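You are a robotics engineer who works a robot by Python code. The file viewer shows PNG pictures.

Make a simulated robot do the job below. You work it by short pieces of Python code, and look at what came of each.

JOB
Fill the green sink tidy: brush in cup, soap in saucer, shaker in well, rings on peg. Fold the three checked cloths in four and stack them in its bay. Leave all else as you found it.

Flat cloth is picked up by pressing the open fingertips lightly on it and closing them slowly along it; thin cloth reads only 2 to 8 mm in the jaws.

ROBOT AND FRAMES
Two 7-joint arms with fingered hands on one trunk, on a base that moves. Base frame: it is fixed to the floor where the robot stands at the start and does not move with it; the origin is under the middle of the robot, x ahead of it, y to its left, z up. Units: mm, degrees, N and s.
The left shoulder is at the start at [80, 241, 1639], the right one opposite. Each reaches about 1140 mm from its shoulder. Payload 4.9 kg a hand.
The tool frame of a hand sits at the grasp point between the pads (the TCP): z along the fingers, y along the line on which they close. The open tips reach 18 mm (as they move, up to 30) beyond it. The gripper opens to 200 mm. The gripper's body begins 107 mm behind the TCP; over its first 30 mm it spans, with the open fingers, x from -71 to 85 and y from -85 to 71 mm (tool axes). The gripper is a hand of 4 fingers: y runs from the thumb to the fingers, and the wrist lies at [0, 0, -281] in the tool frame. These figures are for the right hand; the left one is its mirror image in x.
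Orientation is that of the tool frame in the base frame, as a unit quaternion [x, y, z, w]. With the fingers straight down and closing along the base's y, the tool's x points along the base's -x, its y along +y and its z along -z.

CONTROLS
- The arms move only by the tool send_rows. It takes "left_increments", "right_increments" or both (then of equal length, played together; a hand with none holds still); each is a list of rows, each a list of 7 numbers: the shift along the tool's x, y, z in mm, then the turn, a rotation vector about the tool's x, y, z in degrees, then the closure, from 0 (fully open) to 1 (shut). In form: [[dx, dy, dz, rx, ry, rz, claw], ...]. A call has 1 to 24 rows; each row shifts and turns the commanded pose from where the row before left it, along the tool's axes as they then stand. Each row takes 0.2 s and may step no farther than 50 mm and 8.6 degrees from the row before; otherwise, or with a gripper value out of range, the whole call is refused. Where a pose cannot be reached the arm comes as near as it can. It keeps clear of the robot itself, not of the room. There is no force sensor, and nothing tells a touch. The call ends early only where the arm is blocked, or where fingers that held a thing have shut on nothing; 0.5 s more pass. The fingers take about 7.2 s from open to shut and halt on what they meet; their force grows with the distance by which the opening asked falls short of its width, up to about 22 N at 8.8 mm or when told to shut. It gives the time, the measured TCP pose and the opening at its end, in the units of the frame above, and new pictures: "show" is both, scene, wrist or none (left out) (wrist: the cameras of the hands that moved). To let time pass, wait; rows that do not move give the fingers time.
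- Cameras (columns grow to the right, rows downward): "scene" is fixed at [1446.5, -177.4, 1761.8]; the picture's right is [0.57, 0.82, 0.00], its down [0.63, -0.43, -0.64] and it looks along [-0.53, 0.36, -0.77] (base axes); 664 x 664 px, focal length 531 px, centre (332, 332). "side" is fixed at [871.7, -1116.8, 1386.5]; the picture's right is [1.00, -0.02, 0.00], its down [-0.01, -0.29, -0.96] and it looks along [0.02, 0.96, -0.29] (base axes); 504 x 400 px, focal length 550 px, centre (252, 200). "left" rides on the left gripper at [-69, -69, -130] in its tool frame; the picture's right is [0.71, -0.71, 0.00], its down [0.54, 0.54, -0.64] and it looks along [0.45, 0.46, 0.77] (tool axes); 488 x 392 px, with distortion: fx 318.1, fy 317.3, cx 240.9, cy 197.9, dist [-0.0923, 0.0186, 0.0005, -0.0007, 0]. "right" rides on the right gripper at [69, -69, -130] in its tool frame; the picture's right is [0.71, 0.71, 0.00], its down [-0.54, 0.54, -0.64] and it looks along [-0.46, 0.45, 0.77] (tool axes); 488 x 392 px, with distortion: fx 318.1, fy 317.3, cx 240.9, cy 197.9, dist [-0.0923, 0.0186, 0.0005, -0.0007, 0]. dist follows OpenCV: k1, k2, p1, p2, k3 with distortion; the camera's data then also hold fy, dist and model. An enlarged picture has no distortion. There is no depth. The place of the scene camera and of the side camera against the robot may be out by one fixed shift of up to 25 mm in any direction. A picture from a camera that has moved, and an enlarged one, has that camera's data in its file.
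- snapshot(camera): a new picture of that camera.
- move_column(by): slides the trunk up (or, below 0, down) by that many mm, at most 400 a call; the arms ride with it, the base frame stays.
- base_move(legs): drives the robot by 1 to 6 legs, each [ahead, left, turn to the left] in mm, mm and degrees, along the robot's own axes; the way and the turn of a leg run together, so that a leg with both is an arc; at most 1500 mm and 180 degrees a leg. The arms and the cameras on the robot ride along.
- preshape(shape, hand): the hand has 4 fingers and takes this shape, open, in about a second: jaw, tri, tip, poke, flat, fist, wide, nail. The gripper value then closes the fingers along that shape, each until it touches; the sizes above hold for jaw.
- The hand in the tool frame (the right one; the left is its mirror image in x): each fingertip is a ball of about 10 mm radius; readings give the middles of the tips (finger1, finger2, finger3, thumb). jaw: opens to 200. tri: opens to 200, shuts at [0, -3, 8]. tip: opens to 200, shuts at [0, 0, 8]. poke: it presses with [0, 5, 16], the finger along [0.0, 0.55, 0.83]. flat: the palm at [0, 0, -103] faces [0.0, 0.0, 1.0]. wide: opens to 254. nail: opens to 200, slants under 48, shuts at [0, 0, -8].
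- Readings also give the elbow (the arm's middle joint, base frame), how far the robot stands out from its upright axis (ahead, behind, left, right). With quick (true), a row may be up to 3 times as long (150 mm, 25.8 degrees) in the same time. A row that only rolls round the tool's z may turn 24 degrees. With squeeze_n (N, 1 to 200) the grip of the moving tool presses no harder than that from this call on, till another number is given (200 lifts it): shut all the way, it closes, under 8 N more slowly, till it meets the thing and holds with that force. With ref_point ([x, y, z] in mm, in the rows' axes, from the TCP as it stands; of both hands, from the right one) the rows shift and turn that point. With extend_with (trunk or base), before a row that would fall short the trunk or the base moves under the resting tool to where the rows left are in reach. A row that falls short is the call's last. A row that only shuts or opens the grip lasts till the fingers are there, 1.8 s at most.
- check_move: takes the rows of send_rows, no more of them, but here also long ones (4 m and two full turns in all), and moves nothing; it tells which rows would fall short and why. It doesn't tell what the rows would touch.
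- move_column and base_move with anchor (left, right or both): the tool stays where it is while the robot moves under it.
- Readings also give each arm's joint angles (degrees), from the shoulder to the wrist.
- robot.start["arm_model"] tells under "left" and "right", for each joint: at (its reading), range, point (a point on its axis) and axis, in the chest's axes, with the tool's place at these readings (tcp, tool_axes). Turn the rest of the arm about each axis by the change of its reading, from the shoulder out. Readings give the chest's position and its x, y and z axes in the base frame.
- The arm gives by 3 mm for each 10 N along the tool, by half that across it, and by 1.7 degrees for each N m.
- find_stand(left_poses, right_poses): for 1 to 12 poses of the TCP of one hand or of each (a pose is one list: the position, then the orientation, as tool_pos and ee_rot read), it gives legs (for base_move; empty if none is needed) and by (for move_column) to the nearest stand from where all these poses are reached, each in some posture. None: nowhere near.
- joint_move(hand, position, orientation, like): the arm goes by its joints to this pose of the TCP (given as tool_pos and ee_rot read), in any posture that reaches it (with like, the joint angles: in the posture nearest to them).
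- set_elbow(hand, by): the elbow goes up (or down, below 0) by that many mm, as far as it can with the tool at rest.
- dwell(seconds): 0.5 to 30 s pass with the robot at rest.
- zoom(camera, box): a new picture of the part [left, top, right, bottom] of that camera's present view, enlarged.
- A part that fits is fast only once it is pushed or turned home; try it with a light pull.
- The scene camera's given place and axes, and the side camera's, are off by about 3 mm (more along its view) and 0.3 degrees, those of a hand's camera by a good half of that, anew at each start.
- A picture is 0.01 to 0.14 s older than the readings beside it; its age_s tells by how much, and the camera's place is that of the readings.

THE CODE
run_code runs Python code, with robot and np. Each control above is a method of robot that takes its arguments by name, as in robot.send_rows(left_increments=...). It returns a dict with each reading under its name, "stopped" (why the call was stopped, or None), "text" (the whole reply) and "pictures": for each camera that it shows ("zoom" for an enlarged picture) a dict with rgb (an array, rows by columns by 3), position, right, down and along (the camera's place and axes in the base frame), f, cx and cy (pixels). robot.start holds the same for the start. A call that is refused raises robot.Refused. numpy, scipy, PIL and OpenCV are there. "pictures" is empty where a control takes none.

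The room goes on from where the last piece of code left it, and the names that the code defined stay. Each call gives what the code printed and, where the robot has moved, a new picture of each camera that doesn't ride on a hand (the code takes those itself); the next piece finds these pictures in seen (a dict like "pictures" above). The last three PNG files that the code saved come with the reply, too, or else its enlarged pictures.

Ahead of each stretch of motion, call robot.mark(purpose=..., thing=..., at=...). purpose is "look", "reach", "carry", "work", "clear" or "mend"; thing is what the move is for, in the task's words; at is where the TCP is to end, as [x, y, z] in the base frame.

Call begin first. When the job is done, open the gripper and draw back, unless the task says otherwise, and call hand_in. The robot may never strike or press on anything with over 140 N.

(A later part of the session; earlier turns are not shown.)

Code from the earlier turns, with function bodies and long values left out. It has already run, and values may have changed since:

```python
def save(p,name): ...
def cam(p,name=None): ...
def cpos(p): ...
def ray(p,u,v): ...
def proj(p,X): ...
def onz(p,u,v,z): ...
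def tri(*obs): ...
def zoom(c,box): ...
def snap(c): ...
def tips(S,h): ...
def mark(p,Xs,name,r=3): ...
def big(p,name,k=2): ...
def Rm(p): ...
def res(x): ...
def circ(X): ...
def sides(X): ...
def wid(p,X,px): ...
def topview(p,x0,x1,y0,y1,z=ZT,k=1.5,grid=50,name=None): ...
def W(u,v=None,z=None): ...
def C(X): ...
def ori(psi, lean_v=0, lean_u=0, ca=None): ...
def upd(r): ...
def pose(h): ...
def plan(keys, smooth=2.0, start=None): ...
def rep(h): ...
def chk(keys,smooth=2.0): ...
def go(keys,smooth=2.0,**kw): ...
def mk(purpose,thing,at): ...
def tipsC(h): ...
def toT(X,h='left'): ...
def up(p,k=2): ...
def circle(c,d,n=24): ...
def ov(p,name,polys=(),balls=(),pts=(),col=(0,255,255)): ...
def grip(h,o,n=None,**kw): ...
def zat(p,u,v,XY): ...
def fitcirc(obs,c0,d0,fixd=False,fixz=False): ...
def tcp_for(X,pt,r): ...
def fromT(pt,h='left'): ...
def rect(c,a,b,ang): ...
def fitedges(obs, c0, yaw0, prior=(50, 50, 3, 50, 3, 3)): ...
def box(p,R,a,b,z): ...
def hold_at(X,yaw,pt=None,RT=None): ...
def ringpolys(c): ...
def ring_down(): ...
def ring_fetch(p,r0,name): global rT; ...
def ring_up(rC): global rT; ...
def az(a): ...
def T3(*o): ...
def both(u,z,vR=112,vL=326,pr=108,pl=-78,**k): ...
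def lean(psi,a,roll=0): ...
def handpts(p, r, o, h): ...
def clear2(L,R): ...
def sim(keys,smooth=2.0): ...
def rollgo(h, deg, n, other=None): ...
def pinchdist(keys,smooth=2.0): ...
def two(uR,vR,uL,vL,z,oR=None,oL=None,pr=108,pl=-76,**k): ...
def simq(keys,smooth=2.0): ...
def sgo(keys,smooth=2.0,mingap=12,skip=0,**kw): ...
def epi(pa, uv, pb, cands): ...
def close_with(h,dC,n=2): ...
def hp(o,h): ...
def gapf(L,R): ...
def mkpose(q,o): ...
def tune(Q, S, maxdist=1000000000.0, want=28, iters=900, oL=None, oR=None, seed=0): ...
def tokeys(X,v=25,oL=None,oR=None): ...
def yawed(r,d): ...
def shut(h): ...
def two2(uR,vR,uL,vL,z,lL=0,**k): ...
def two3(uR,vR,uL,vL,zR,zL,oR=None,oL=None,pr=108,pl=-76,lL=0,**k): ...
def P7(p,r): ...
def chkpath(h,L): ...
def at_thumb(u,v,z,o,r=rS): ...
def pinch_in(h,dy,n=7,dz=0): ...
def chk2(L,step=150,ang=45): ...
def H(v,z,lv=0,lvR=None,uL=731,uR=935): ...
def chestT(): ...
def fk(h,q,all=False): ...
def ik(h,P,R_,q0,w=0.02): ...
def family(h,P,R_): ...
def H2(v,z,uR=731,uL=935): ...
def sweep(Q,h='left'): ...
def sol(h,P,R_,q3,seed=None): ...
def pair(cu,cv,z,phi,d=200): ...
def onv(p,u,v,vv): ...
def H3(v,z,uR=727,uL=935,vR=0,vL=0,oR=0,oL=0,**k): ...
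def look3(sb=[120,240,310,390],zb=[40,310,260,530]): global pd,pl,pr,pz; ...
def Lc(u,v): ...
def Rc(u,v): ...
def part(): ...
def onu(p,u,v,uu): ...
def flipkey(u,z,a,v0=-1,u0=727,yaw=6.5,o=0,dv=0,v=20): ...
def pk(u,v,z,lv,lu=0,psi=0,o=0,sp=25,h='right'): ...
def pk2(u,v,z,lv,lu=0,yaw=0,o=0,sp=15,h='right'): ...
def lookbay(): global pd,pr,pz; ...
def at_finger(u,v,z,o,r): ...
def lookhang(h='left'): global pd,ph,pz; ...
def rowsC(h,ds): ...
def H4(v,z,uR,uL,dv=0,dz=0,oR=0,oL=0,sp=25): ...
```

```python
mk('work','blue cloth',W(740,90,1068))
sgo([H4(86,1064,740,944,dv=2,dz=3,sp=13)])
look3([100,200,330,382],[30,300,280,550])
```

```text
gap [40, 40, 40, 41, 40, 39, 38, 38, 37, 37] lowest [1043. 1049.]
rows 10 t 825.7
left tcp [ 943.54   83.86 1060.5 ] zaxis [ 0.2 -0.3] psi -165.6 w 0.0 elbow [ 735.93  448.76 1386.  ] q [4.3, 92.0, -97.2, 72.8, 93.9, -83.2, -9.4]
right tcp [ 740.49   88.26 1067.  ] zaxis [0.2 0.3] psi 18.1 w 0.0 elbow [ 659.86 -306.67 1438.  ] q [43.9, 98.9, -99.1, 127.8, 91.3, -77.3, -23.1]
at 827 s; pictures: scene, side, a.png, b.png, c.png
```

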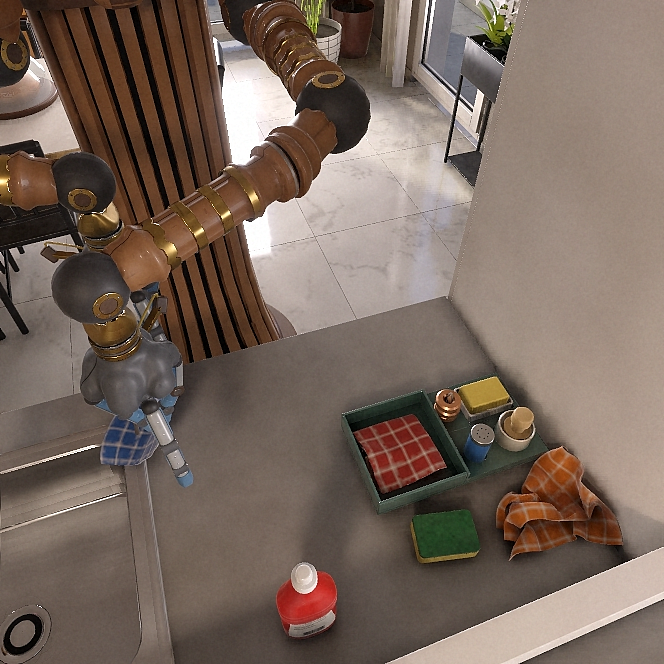

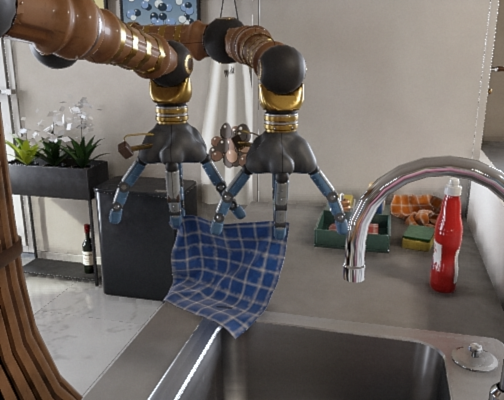

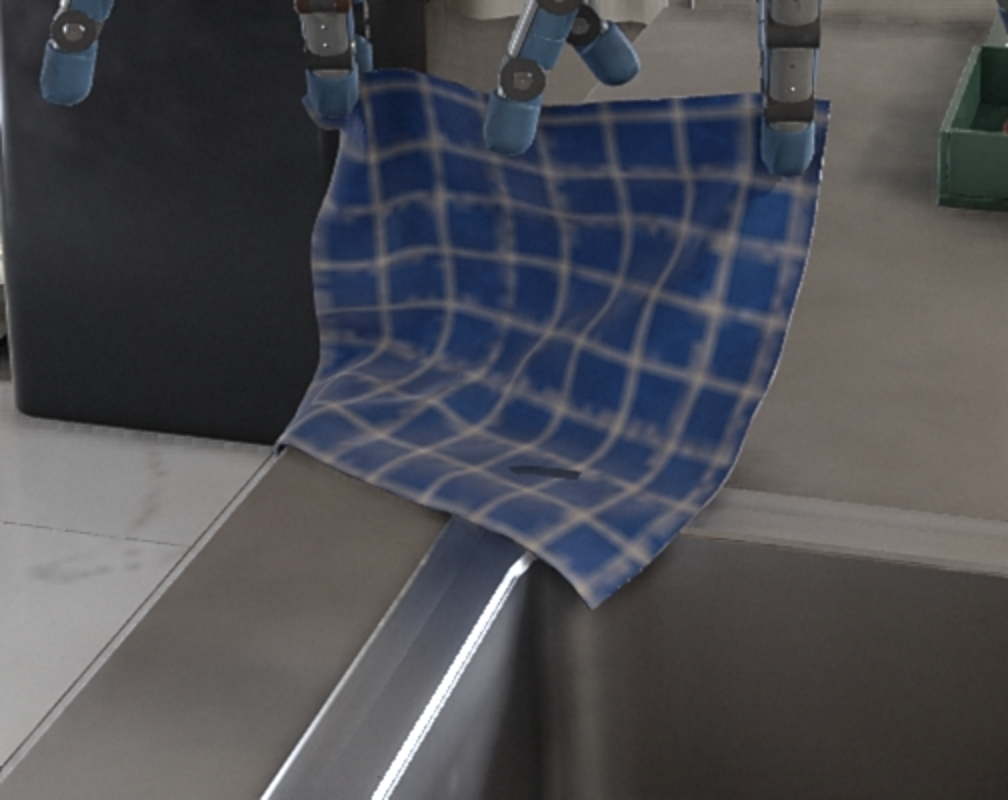

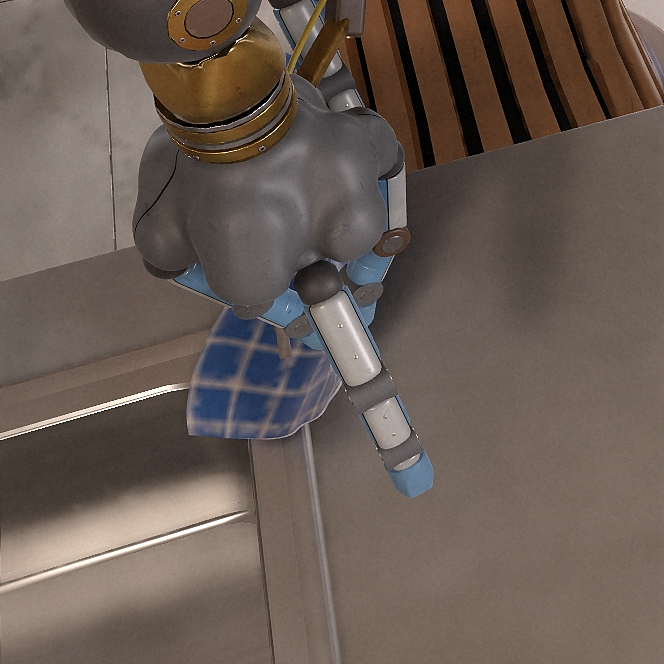

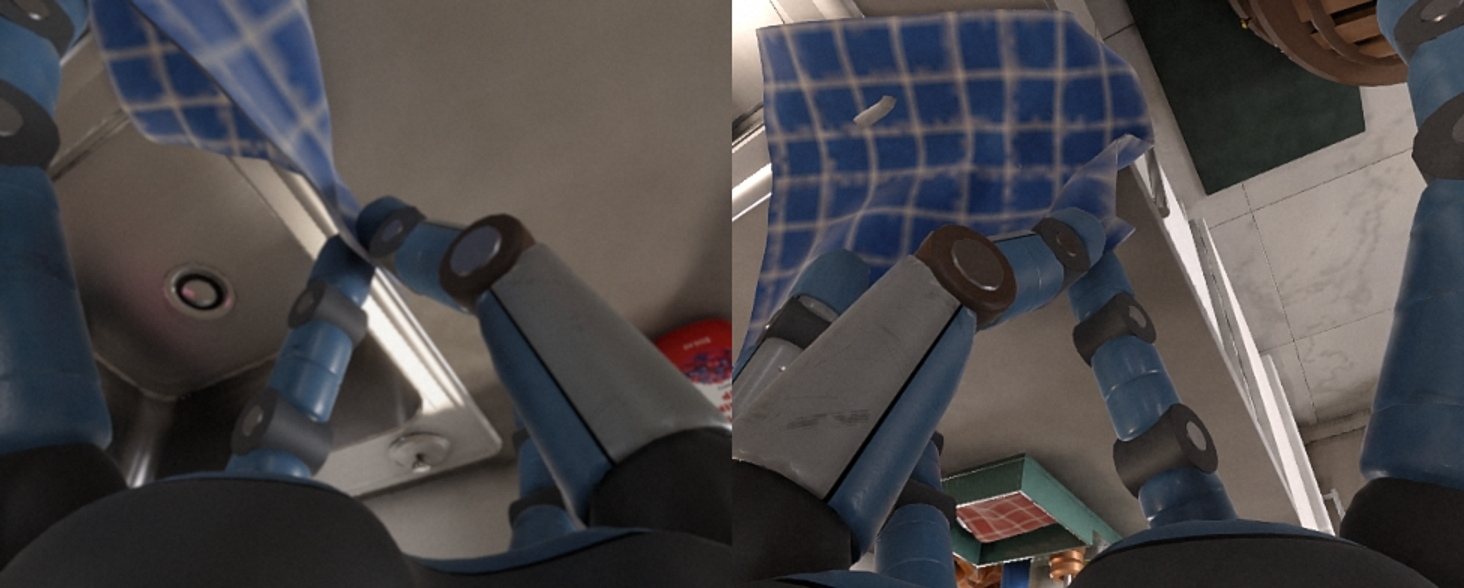

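```python
mk('mend','blue cloth',W(738,30,1122))
sgo([H4(60,1094,738,942,dv=2,dz=3,sp=11),H4(32,1122,738,942,dv=2,dz=3,sp=11)])
look3([100,180,330,362],[30,300,280,550])
```

```text
gap [37, 37, 37, 37, 37, 37, 37, 37, 37, 37] lowest [1044. 1051.]
rows 10 t 829.5
left tcp [ 941.93   30.01 1120.  ] zaxis [-0.1 -0. ] psi -166.1 w 0.0 elbow [ 731.74  394.84 1410.  ] q [-2.5, 95.0, -94.0, 65.5, 96.2, -88.2, -10.3]
right tcp [ 737.98   34.27 1124.5 ] zaxis [ 0.  -0.1] psi 18.1 w 0.0 elbow [ 611.6  -350.66 1474.  ] q [52.4, 103.2, -92.5, 130.0, 98.4, -80.0, -29.7]
at 831 s; pictures: scene, side, a.png, b.png, c.png
```

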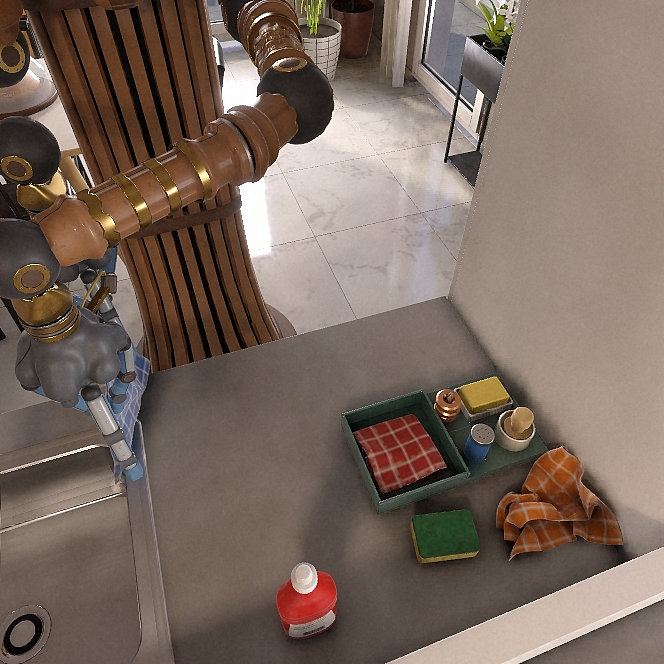

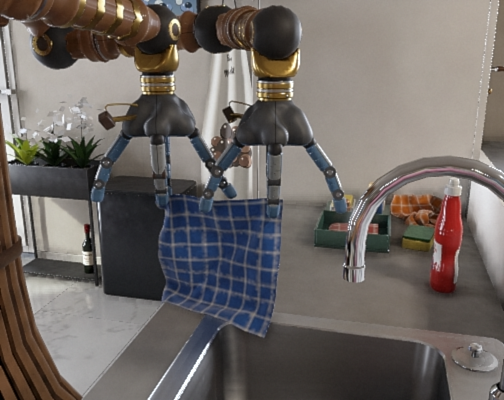

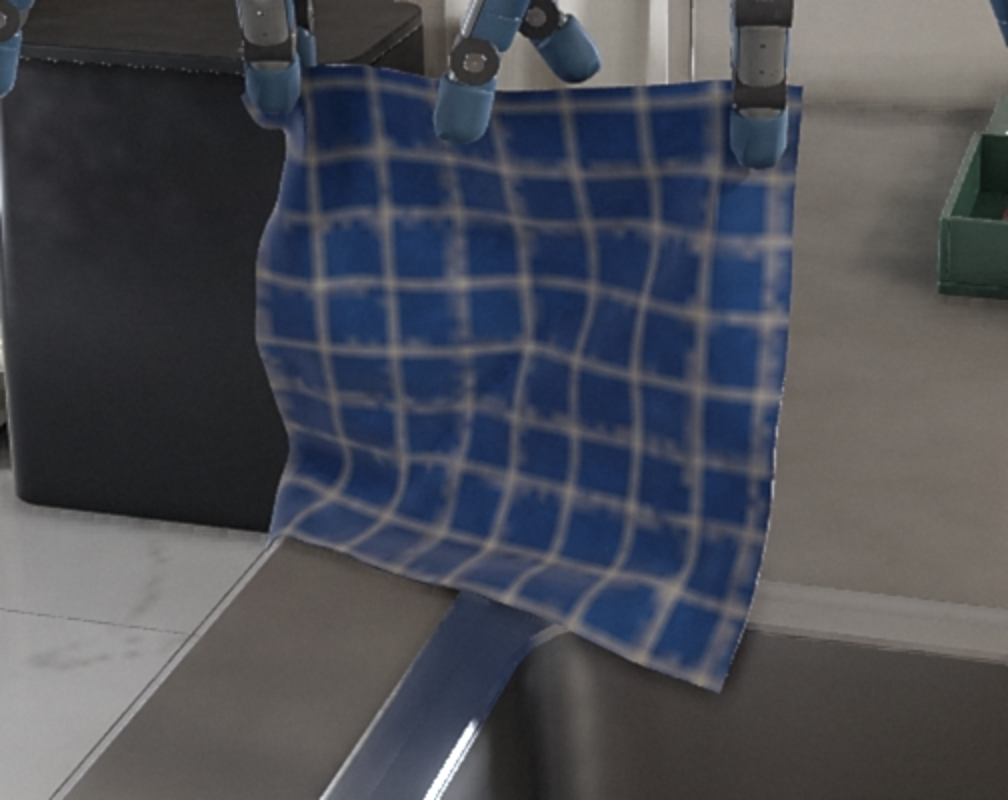

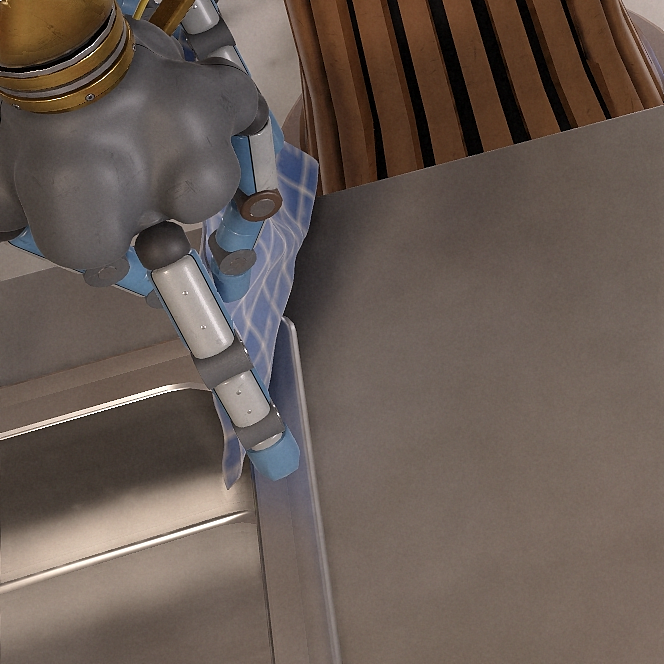

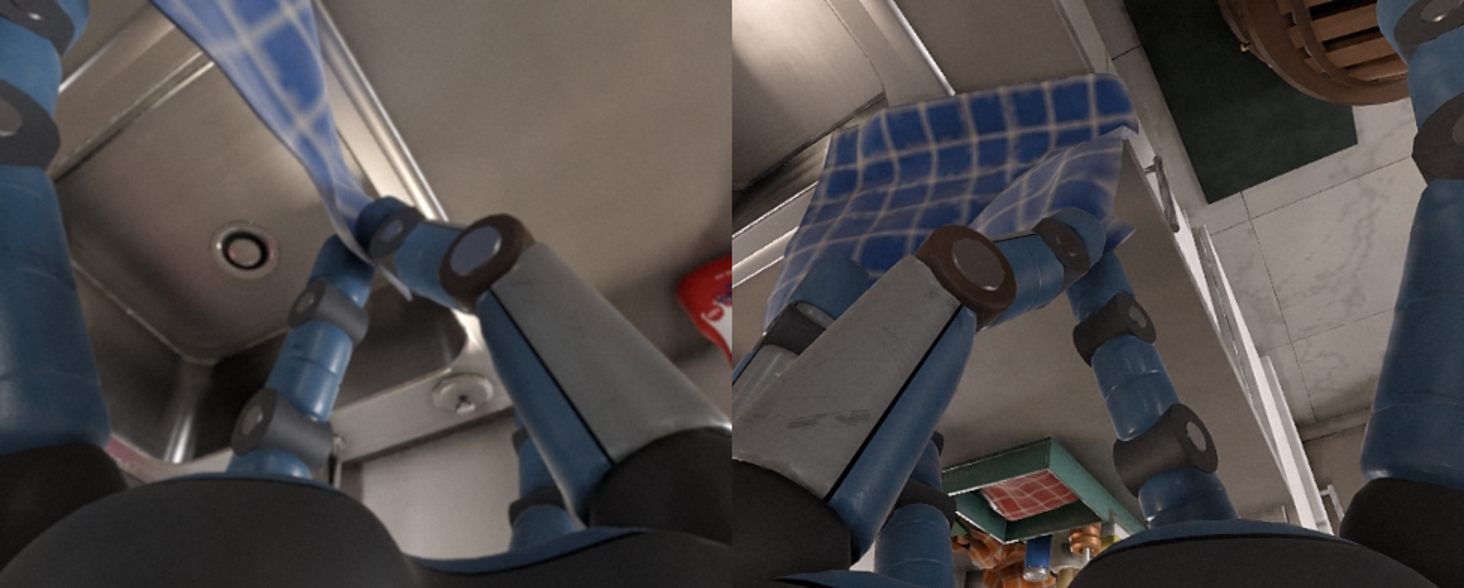

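```python
mk('work','blue cloth',W(738,-22,1128))
sgo([H4(-18,1126,738,942,dv=-4,dz=3,sp=11)])
look3([100,180,330,362],[30,300,280,550])
```

```text
gap [36, 35, 33, 31, 29, 27, 26, 25] lowest [1102. 1107.]
rows 8 t 833.0
left tcp [ 942.    -14.69 1122.1 ] zaxis [-0.1 -0. ] psi -166.1 w 0.0 elbow [ 724.07  346.2  1409.  ] q [-8.8, 94.8, -94.4, 57.9, 96.4, -88.6, -11.5]
right tcp [ 738.13  -22.32 1128.9 ] zaxis [ 0.  -0.1] psi 18.1 w 0.0 elbow [ 566.17 -389.75 1476.  ] q [60.3, 103.1, -91.6, 130.9, 98.7, -80.5, -36.5]
at 834 s; pictures: scene, side, a.png, b.png, c.png
```

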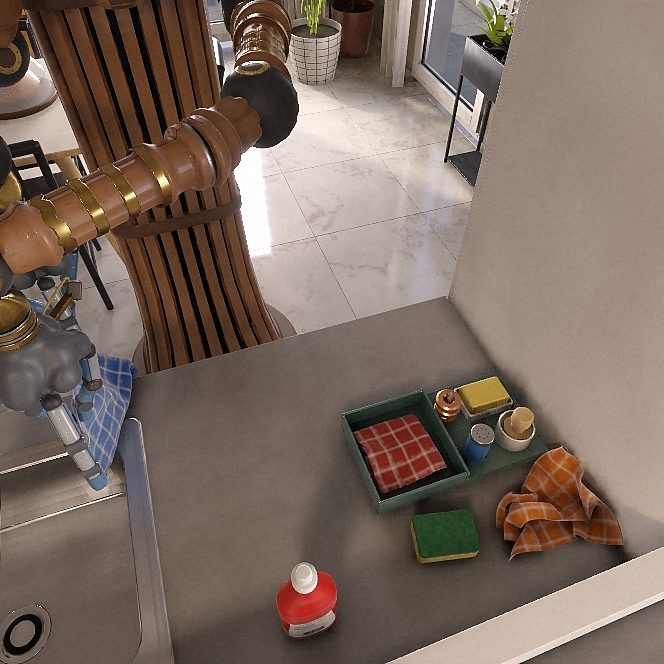

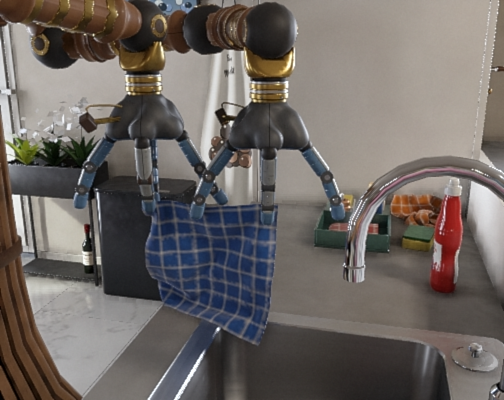

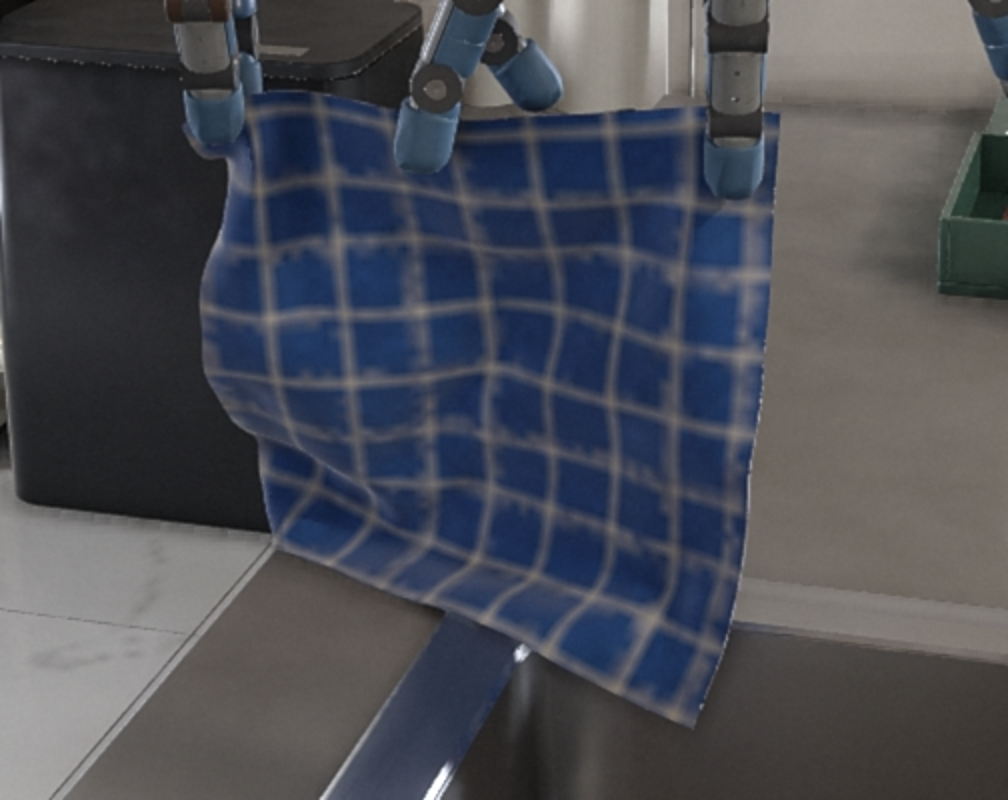

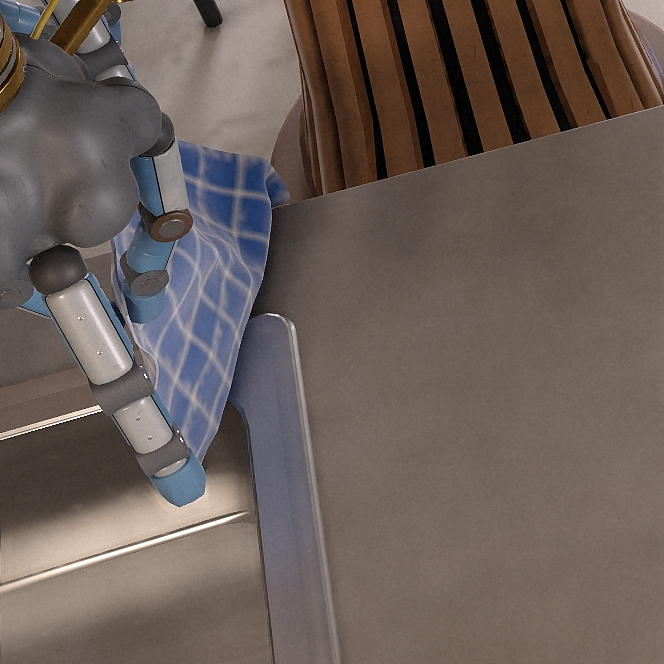

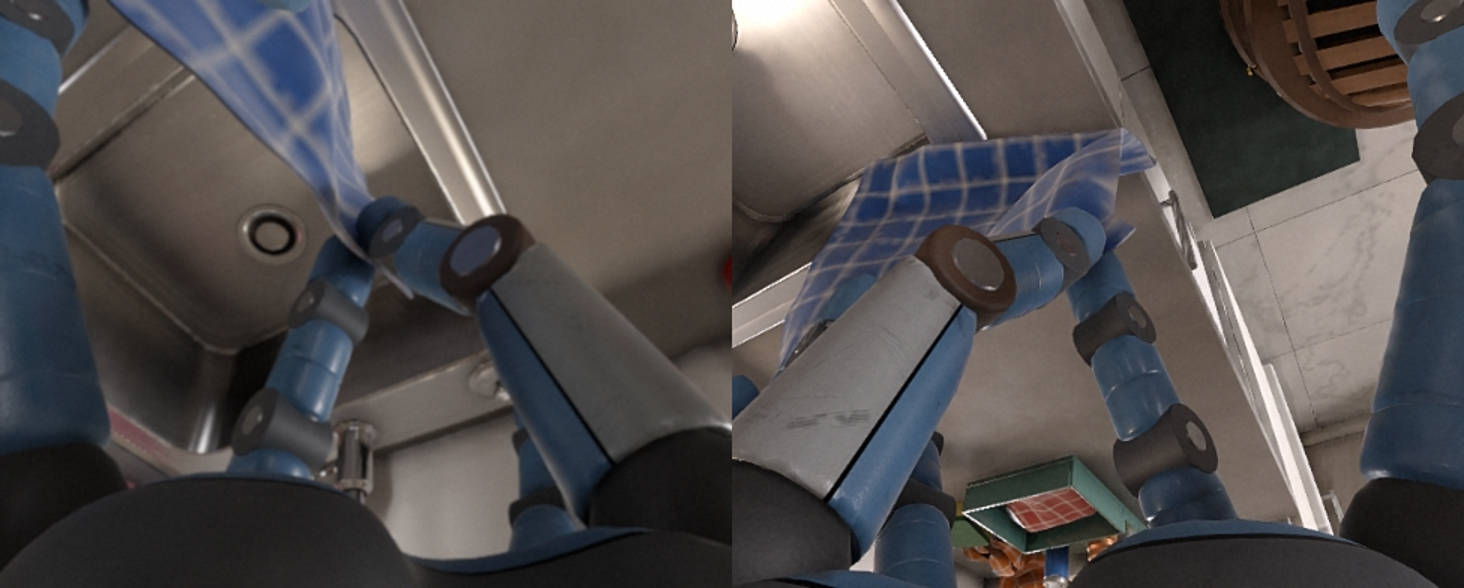

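```python
mk('work','blue cloth',W(727,-26,1148))
sgo([H4(-24,1143,727,931,dv=-2,dz=4,sp=8)])
look3([100,180,330,362],[30,300,280,550])
```

```text
gap [26, 27, 28, 29, 29] lowest [1106. 1112.]
rows 5 t 835.7
left tcp [ 930.99  -21.89 1139.4 ] zaxis [-0.1 -0. ] psi -166.1 w 0.0 elbow [ 723.36  344.97 1417.  ] q [-9.0, 95.7, -93.4, 59.3, 96.7, -89.8, -9.9]
right tcp [ 726.38  -25.99 1147.7 ] zaxis [-0.5  0.1] psi 18.1 w 0.0 elbow [ 555.35 -395.75 1484.  ] q [61.9, 104.0, -89.0, 132.1, 101.4, -81.7, -36.7]
at 837 s; pictures: scene, side, a.png, b.png, c.png
```

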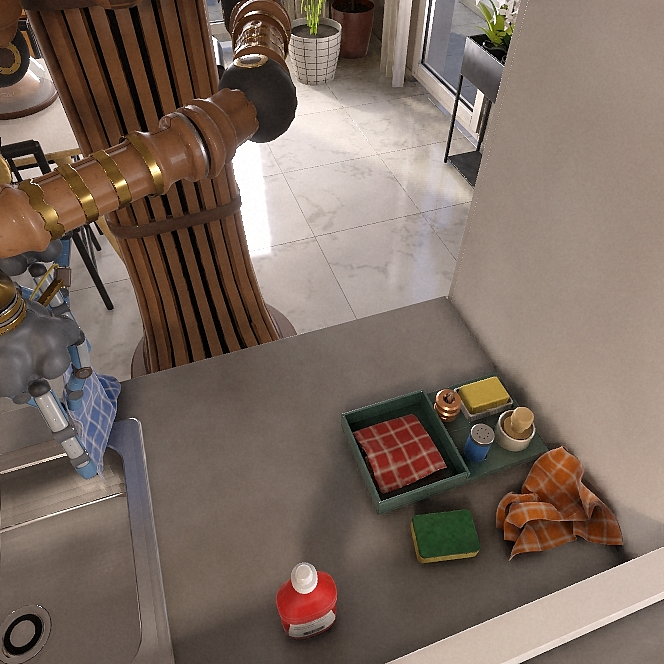

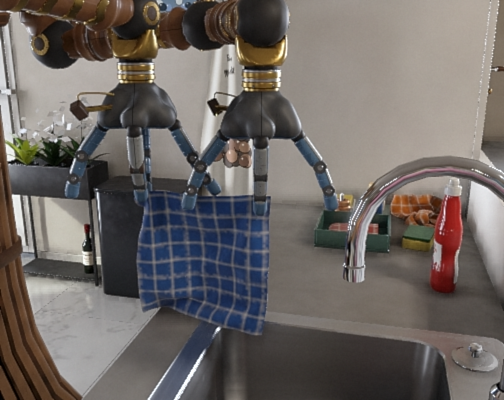

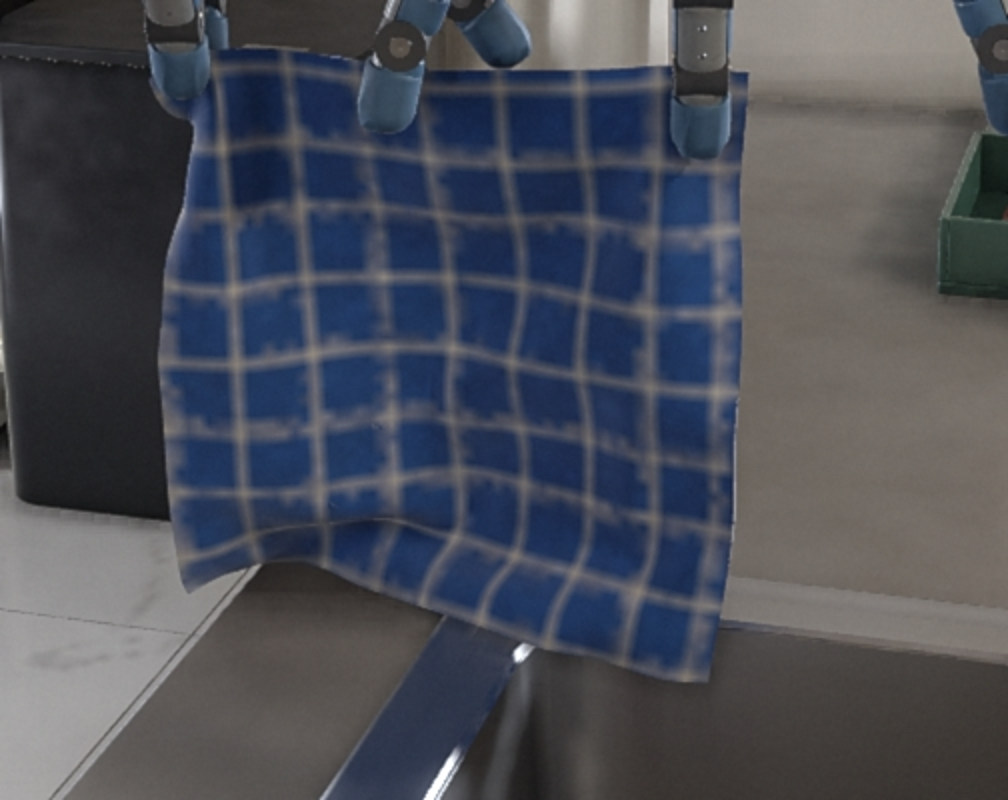

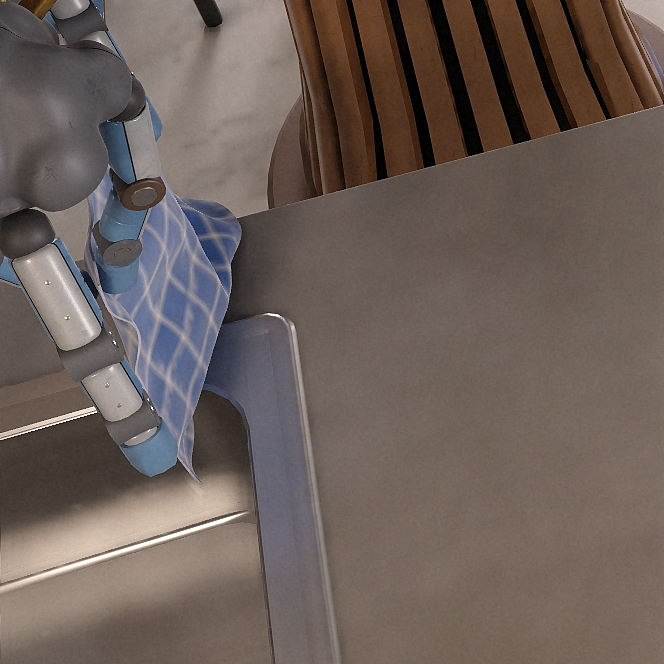

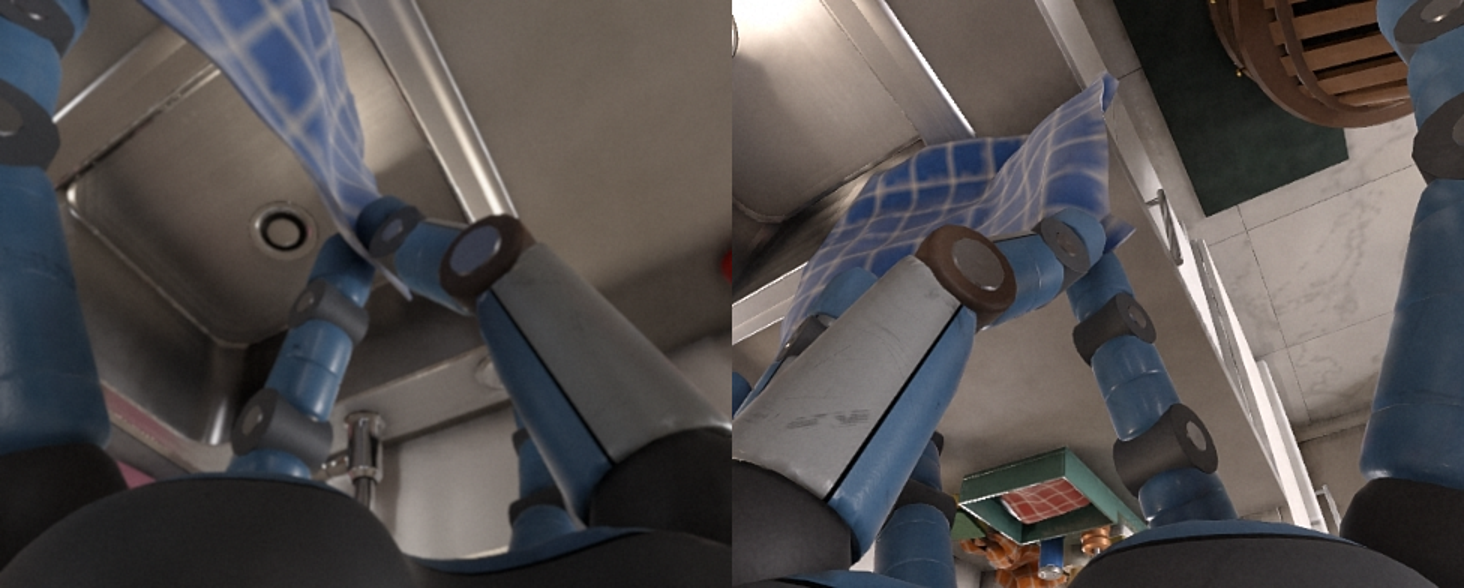

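```python
mk('work','blue cloth',W(734,62,1094))
sgo([H4(-24,1151,729,933,dv=-1,dz=5,sp=8),H4(2,1140,732,936,dv=2,dz=4,sp=14),H4(58,1092,734,938,dv=3,dz=3,sp=16)],smooth=1.2)
look3([100,190,330,372],[30,300,280,550])
```

```text
gap [30, 32, 34, 36, 37, 37, 38, 38, 38, 39] lowest [1071. 1077.]
rows 10 t 839.6
left tcp [ 937.3    55.38 1088.9 ] zaxis [0.4 0.3] psi -165.7 w 0.0 elbow [ 734.67  422.54 1400.  ] q [1.0, 93.6, -96.1, 70.6, 95.0, -85.3, -8.5]
right tcp [ 735.03   61.12 1094.9 ] zaxis [0.4 0.2] psi 18.0 w 0.0 elbow [ 635.54 -331.82 1455.  ] q [48.4, 100.7, -95.9, 130.0, 93.9, -78.5, -25.3]
at 841 s; pictures: scene, side, a.png, b.png, c.png
```

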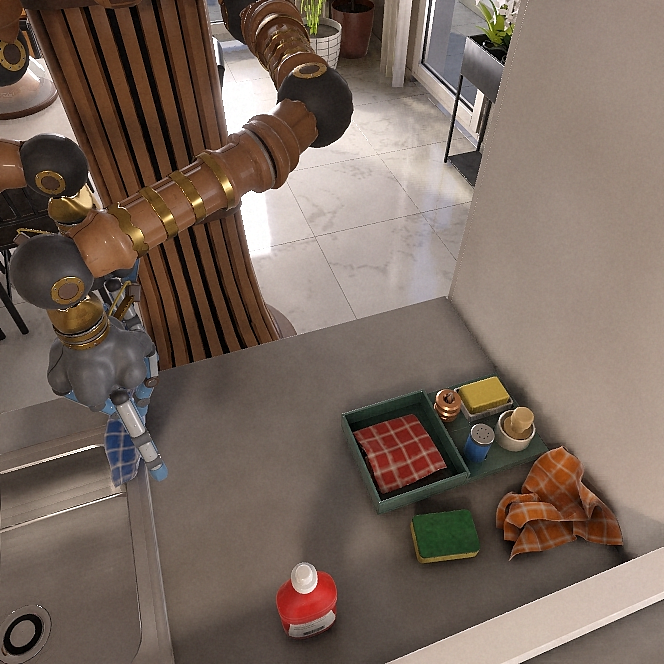

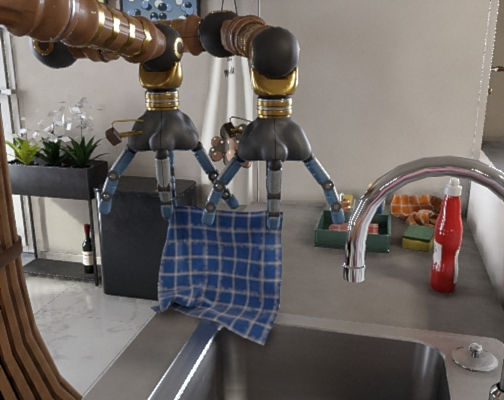

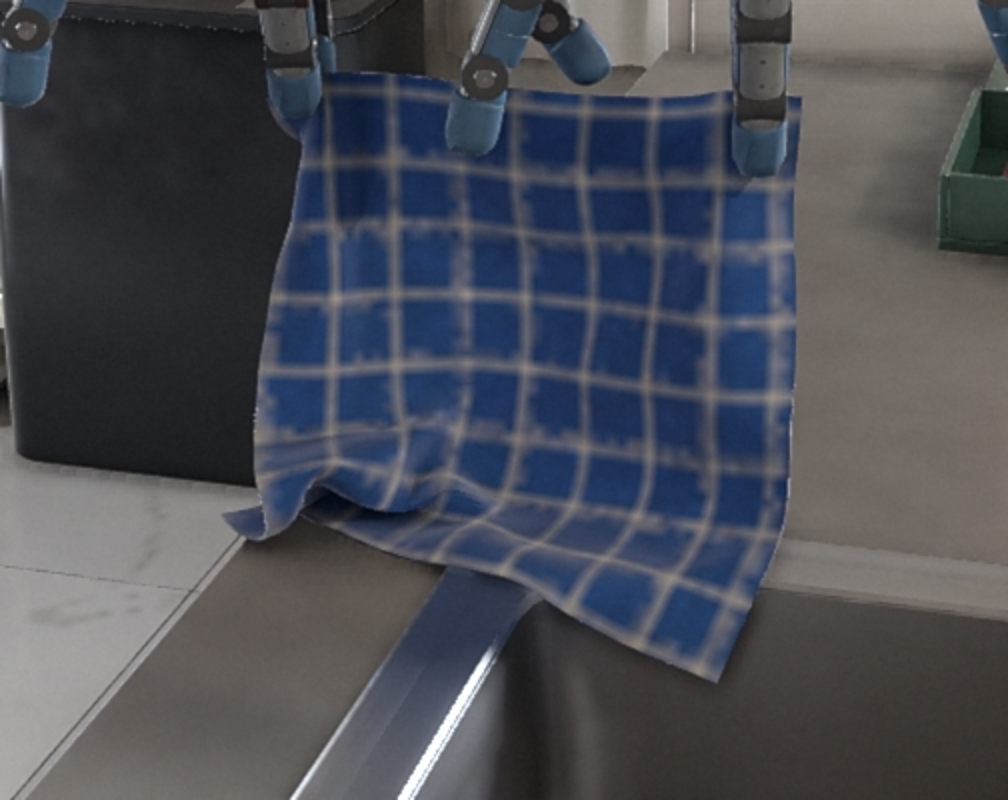

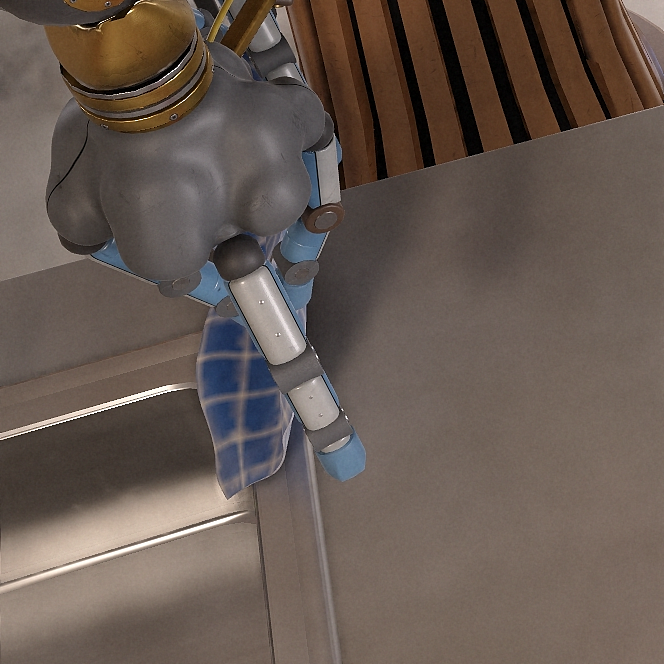

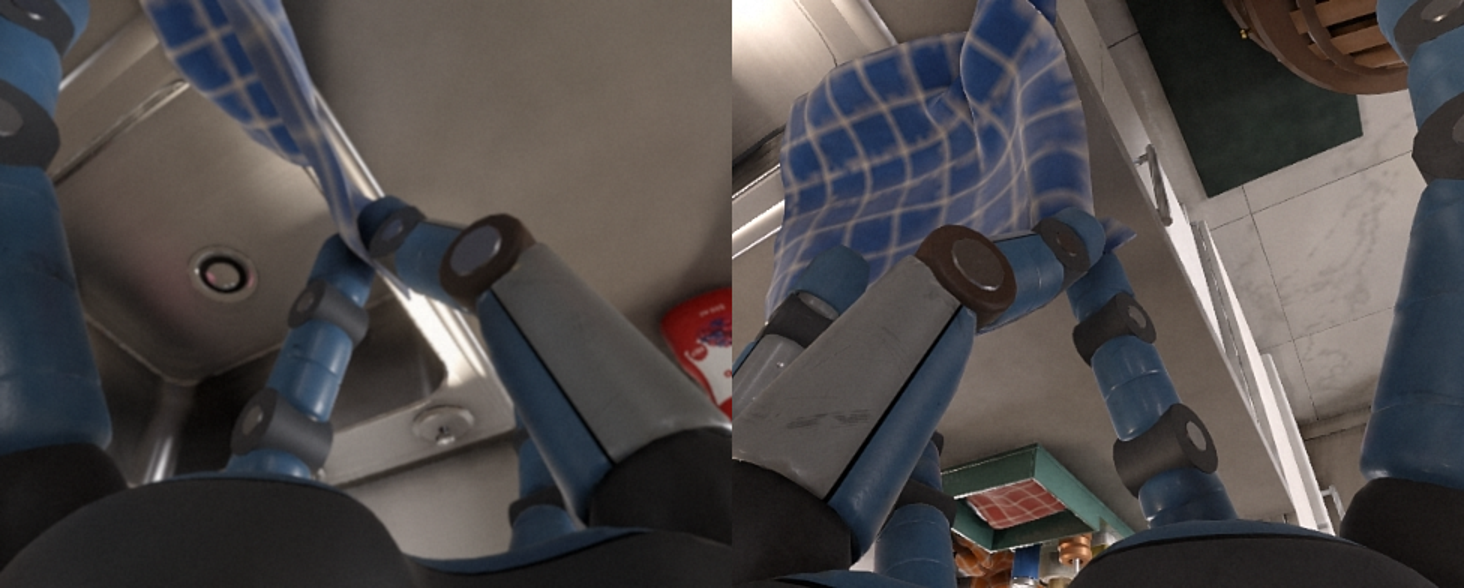

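```python
mk('work','blue cloth',W(732,126,1066))
sgo([H4(114,1060,732,936,dv=12,dz=6,sp=14)],smooth=1.2)
look3([100,210,330,392],[30,300,280,550])
```

```text
gap [39, 38, 37, 36, 36, 35, 35] lowest [1036. 1048.]
rows 7 t 842.8
left tcp [ 936.35  101.82 1054.3 ] zaxis [ 0.1 -0.1] psi -165.8 w 0.0 elbow [ 734.87  468.15 1384.  ] q [6.8, 91.7, -97.5, 76.2, 93.4, -82.7, -8.6]
right tcp [ 732.    125.74 1066.2 ] zaxis [ 0.1 -0.2] psi 17.9 w 0.0 elbow [ 682.55 -271.6  1435.9 ] q [38.5, 98.6, -99.1, 126.9, 91.3, -78.0, -18.4]
at 843 s; pictures: scene, side, a.png, b.png, c.png
```

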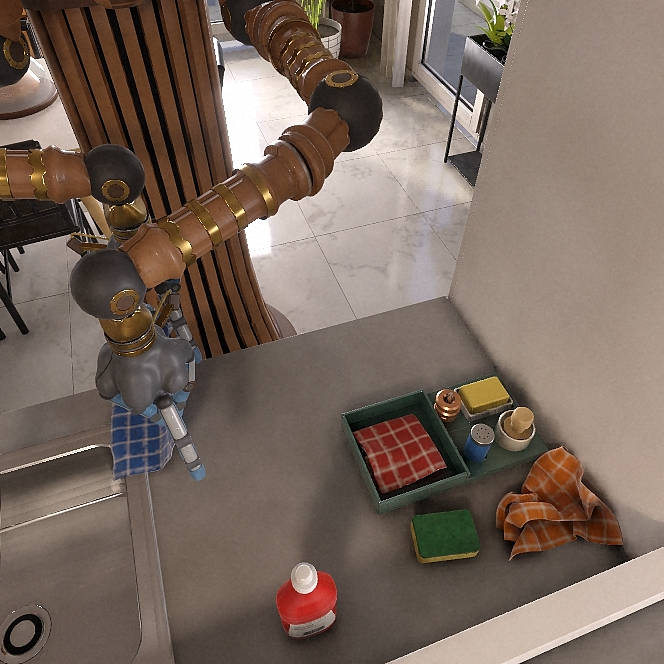

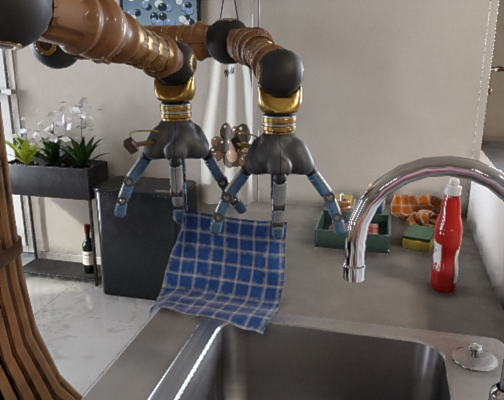

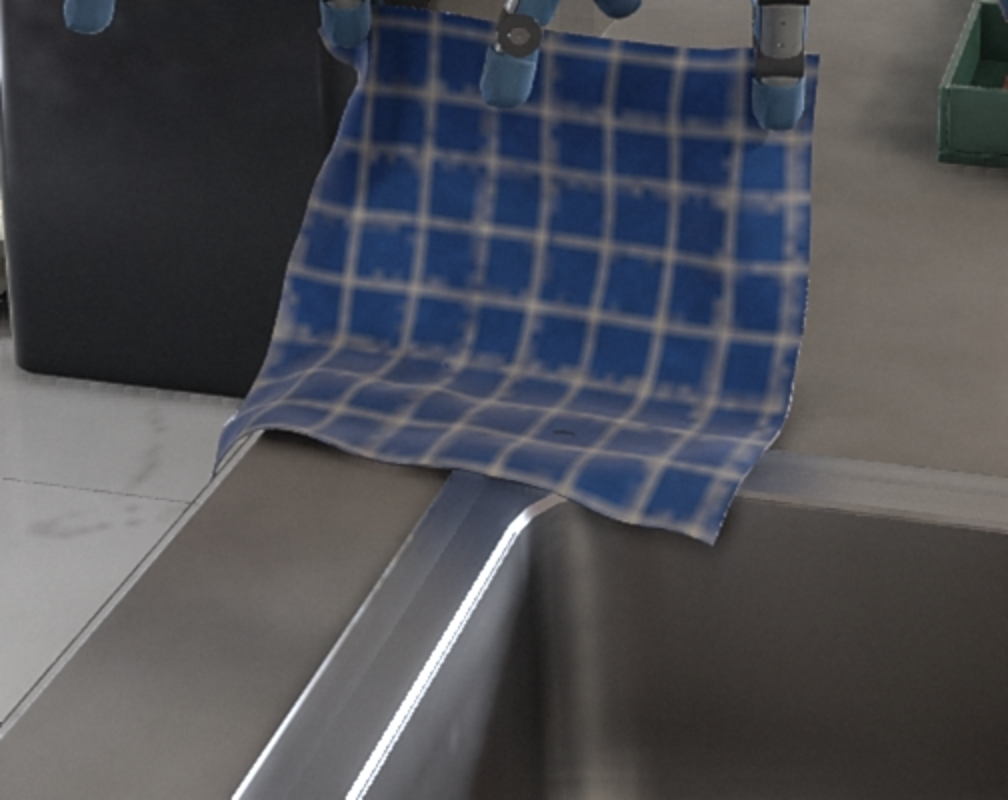

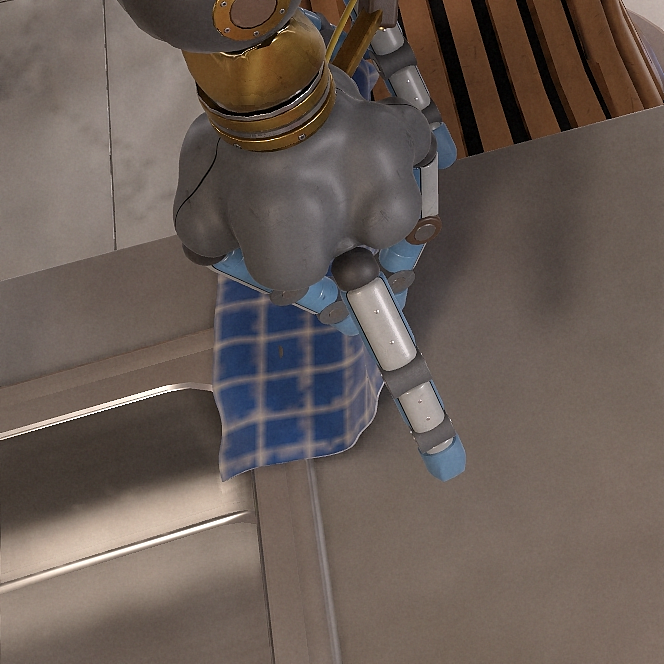

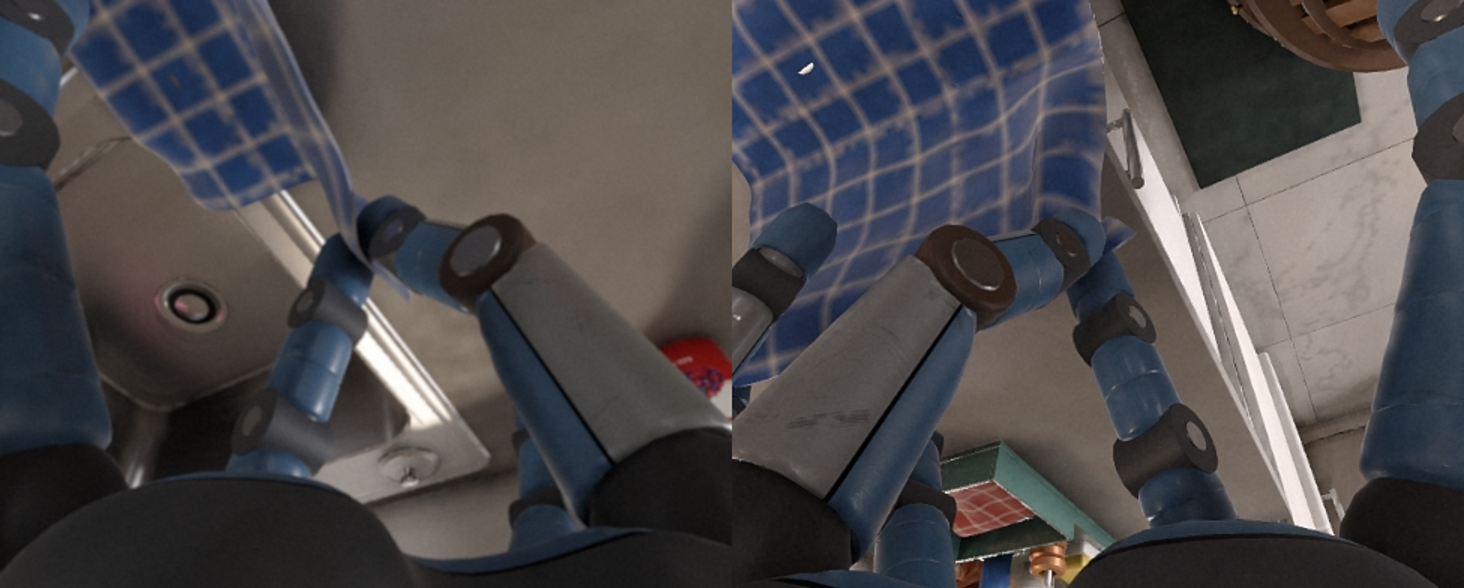

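```python
mk('work','blue cloth',W(724,62,975))
sgo([H4(172,1010,738,942,dv=16,dz=3,sp=18),H4(140,1008,736,940,dv=14,dz=2,sp=18),H4(92,998,730,935,dv=12,dz=1,sp=18),H4(52,972,724,930,dv=9,dz=0,sp=16)],smooth=1.5)
look3([120,240,310,390],[40,310,260,530])
```

```text
gap [35, 35, 36, 36, 37, 37, 38, 38, 39, 40, 41, 41, 42, 43, 43] lowest [954. 954.]
rows 15 t 847.0
left tcp [929.36  42.9  972.3 ] zaxis [ 0.1 -0.1] psi -166.1 w 0.0 elbow [ 733.02  405.54 1337.  ] q [-1.2, 86.0, -100.7, 67.8, 90.2, -78.3, -8.7]
right tcp [723.19  61.26 970.7 ] zaxis [-0.1 -0.1] psi 17.7 w 0.0 elbow [ 654.72 -318.4  1393.  ] q [45.2, 94.1, -110.9, 128.7, 79.8, -71.5, -21.5]
at 848 s; pictures: scene, side, a.png, b.png, c.png
```

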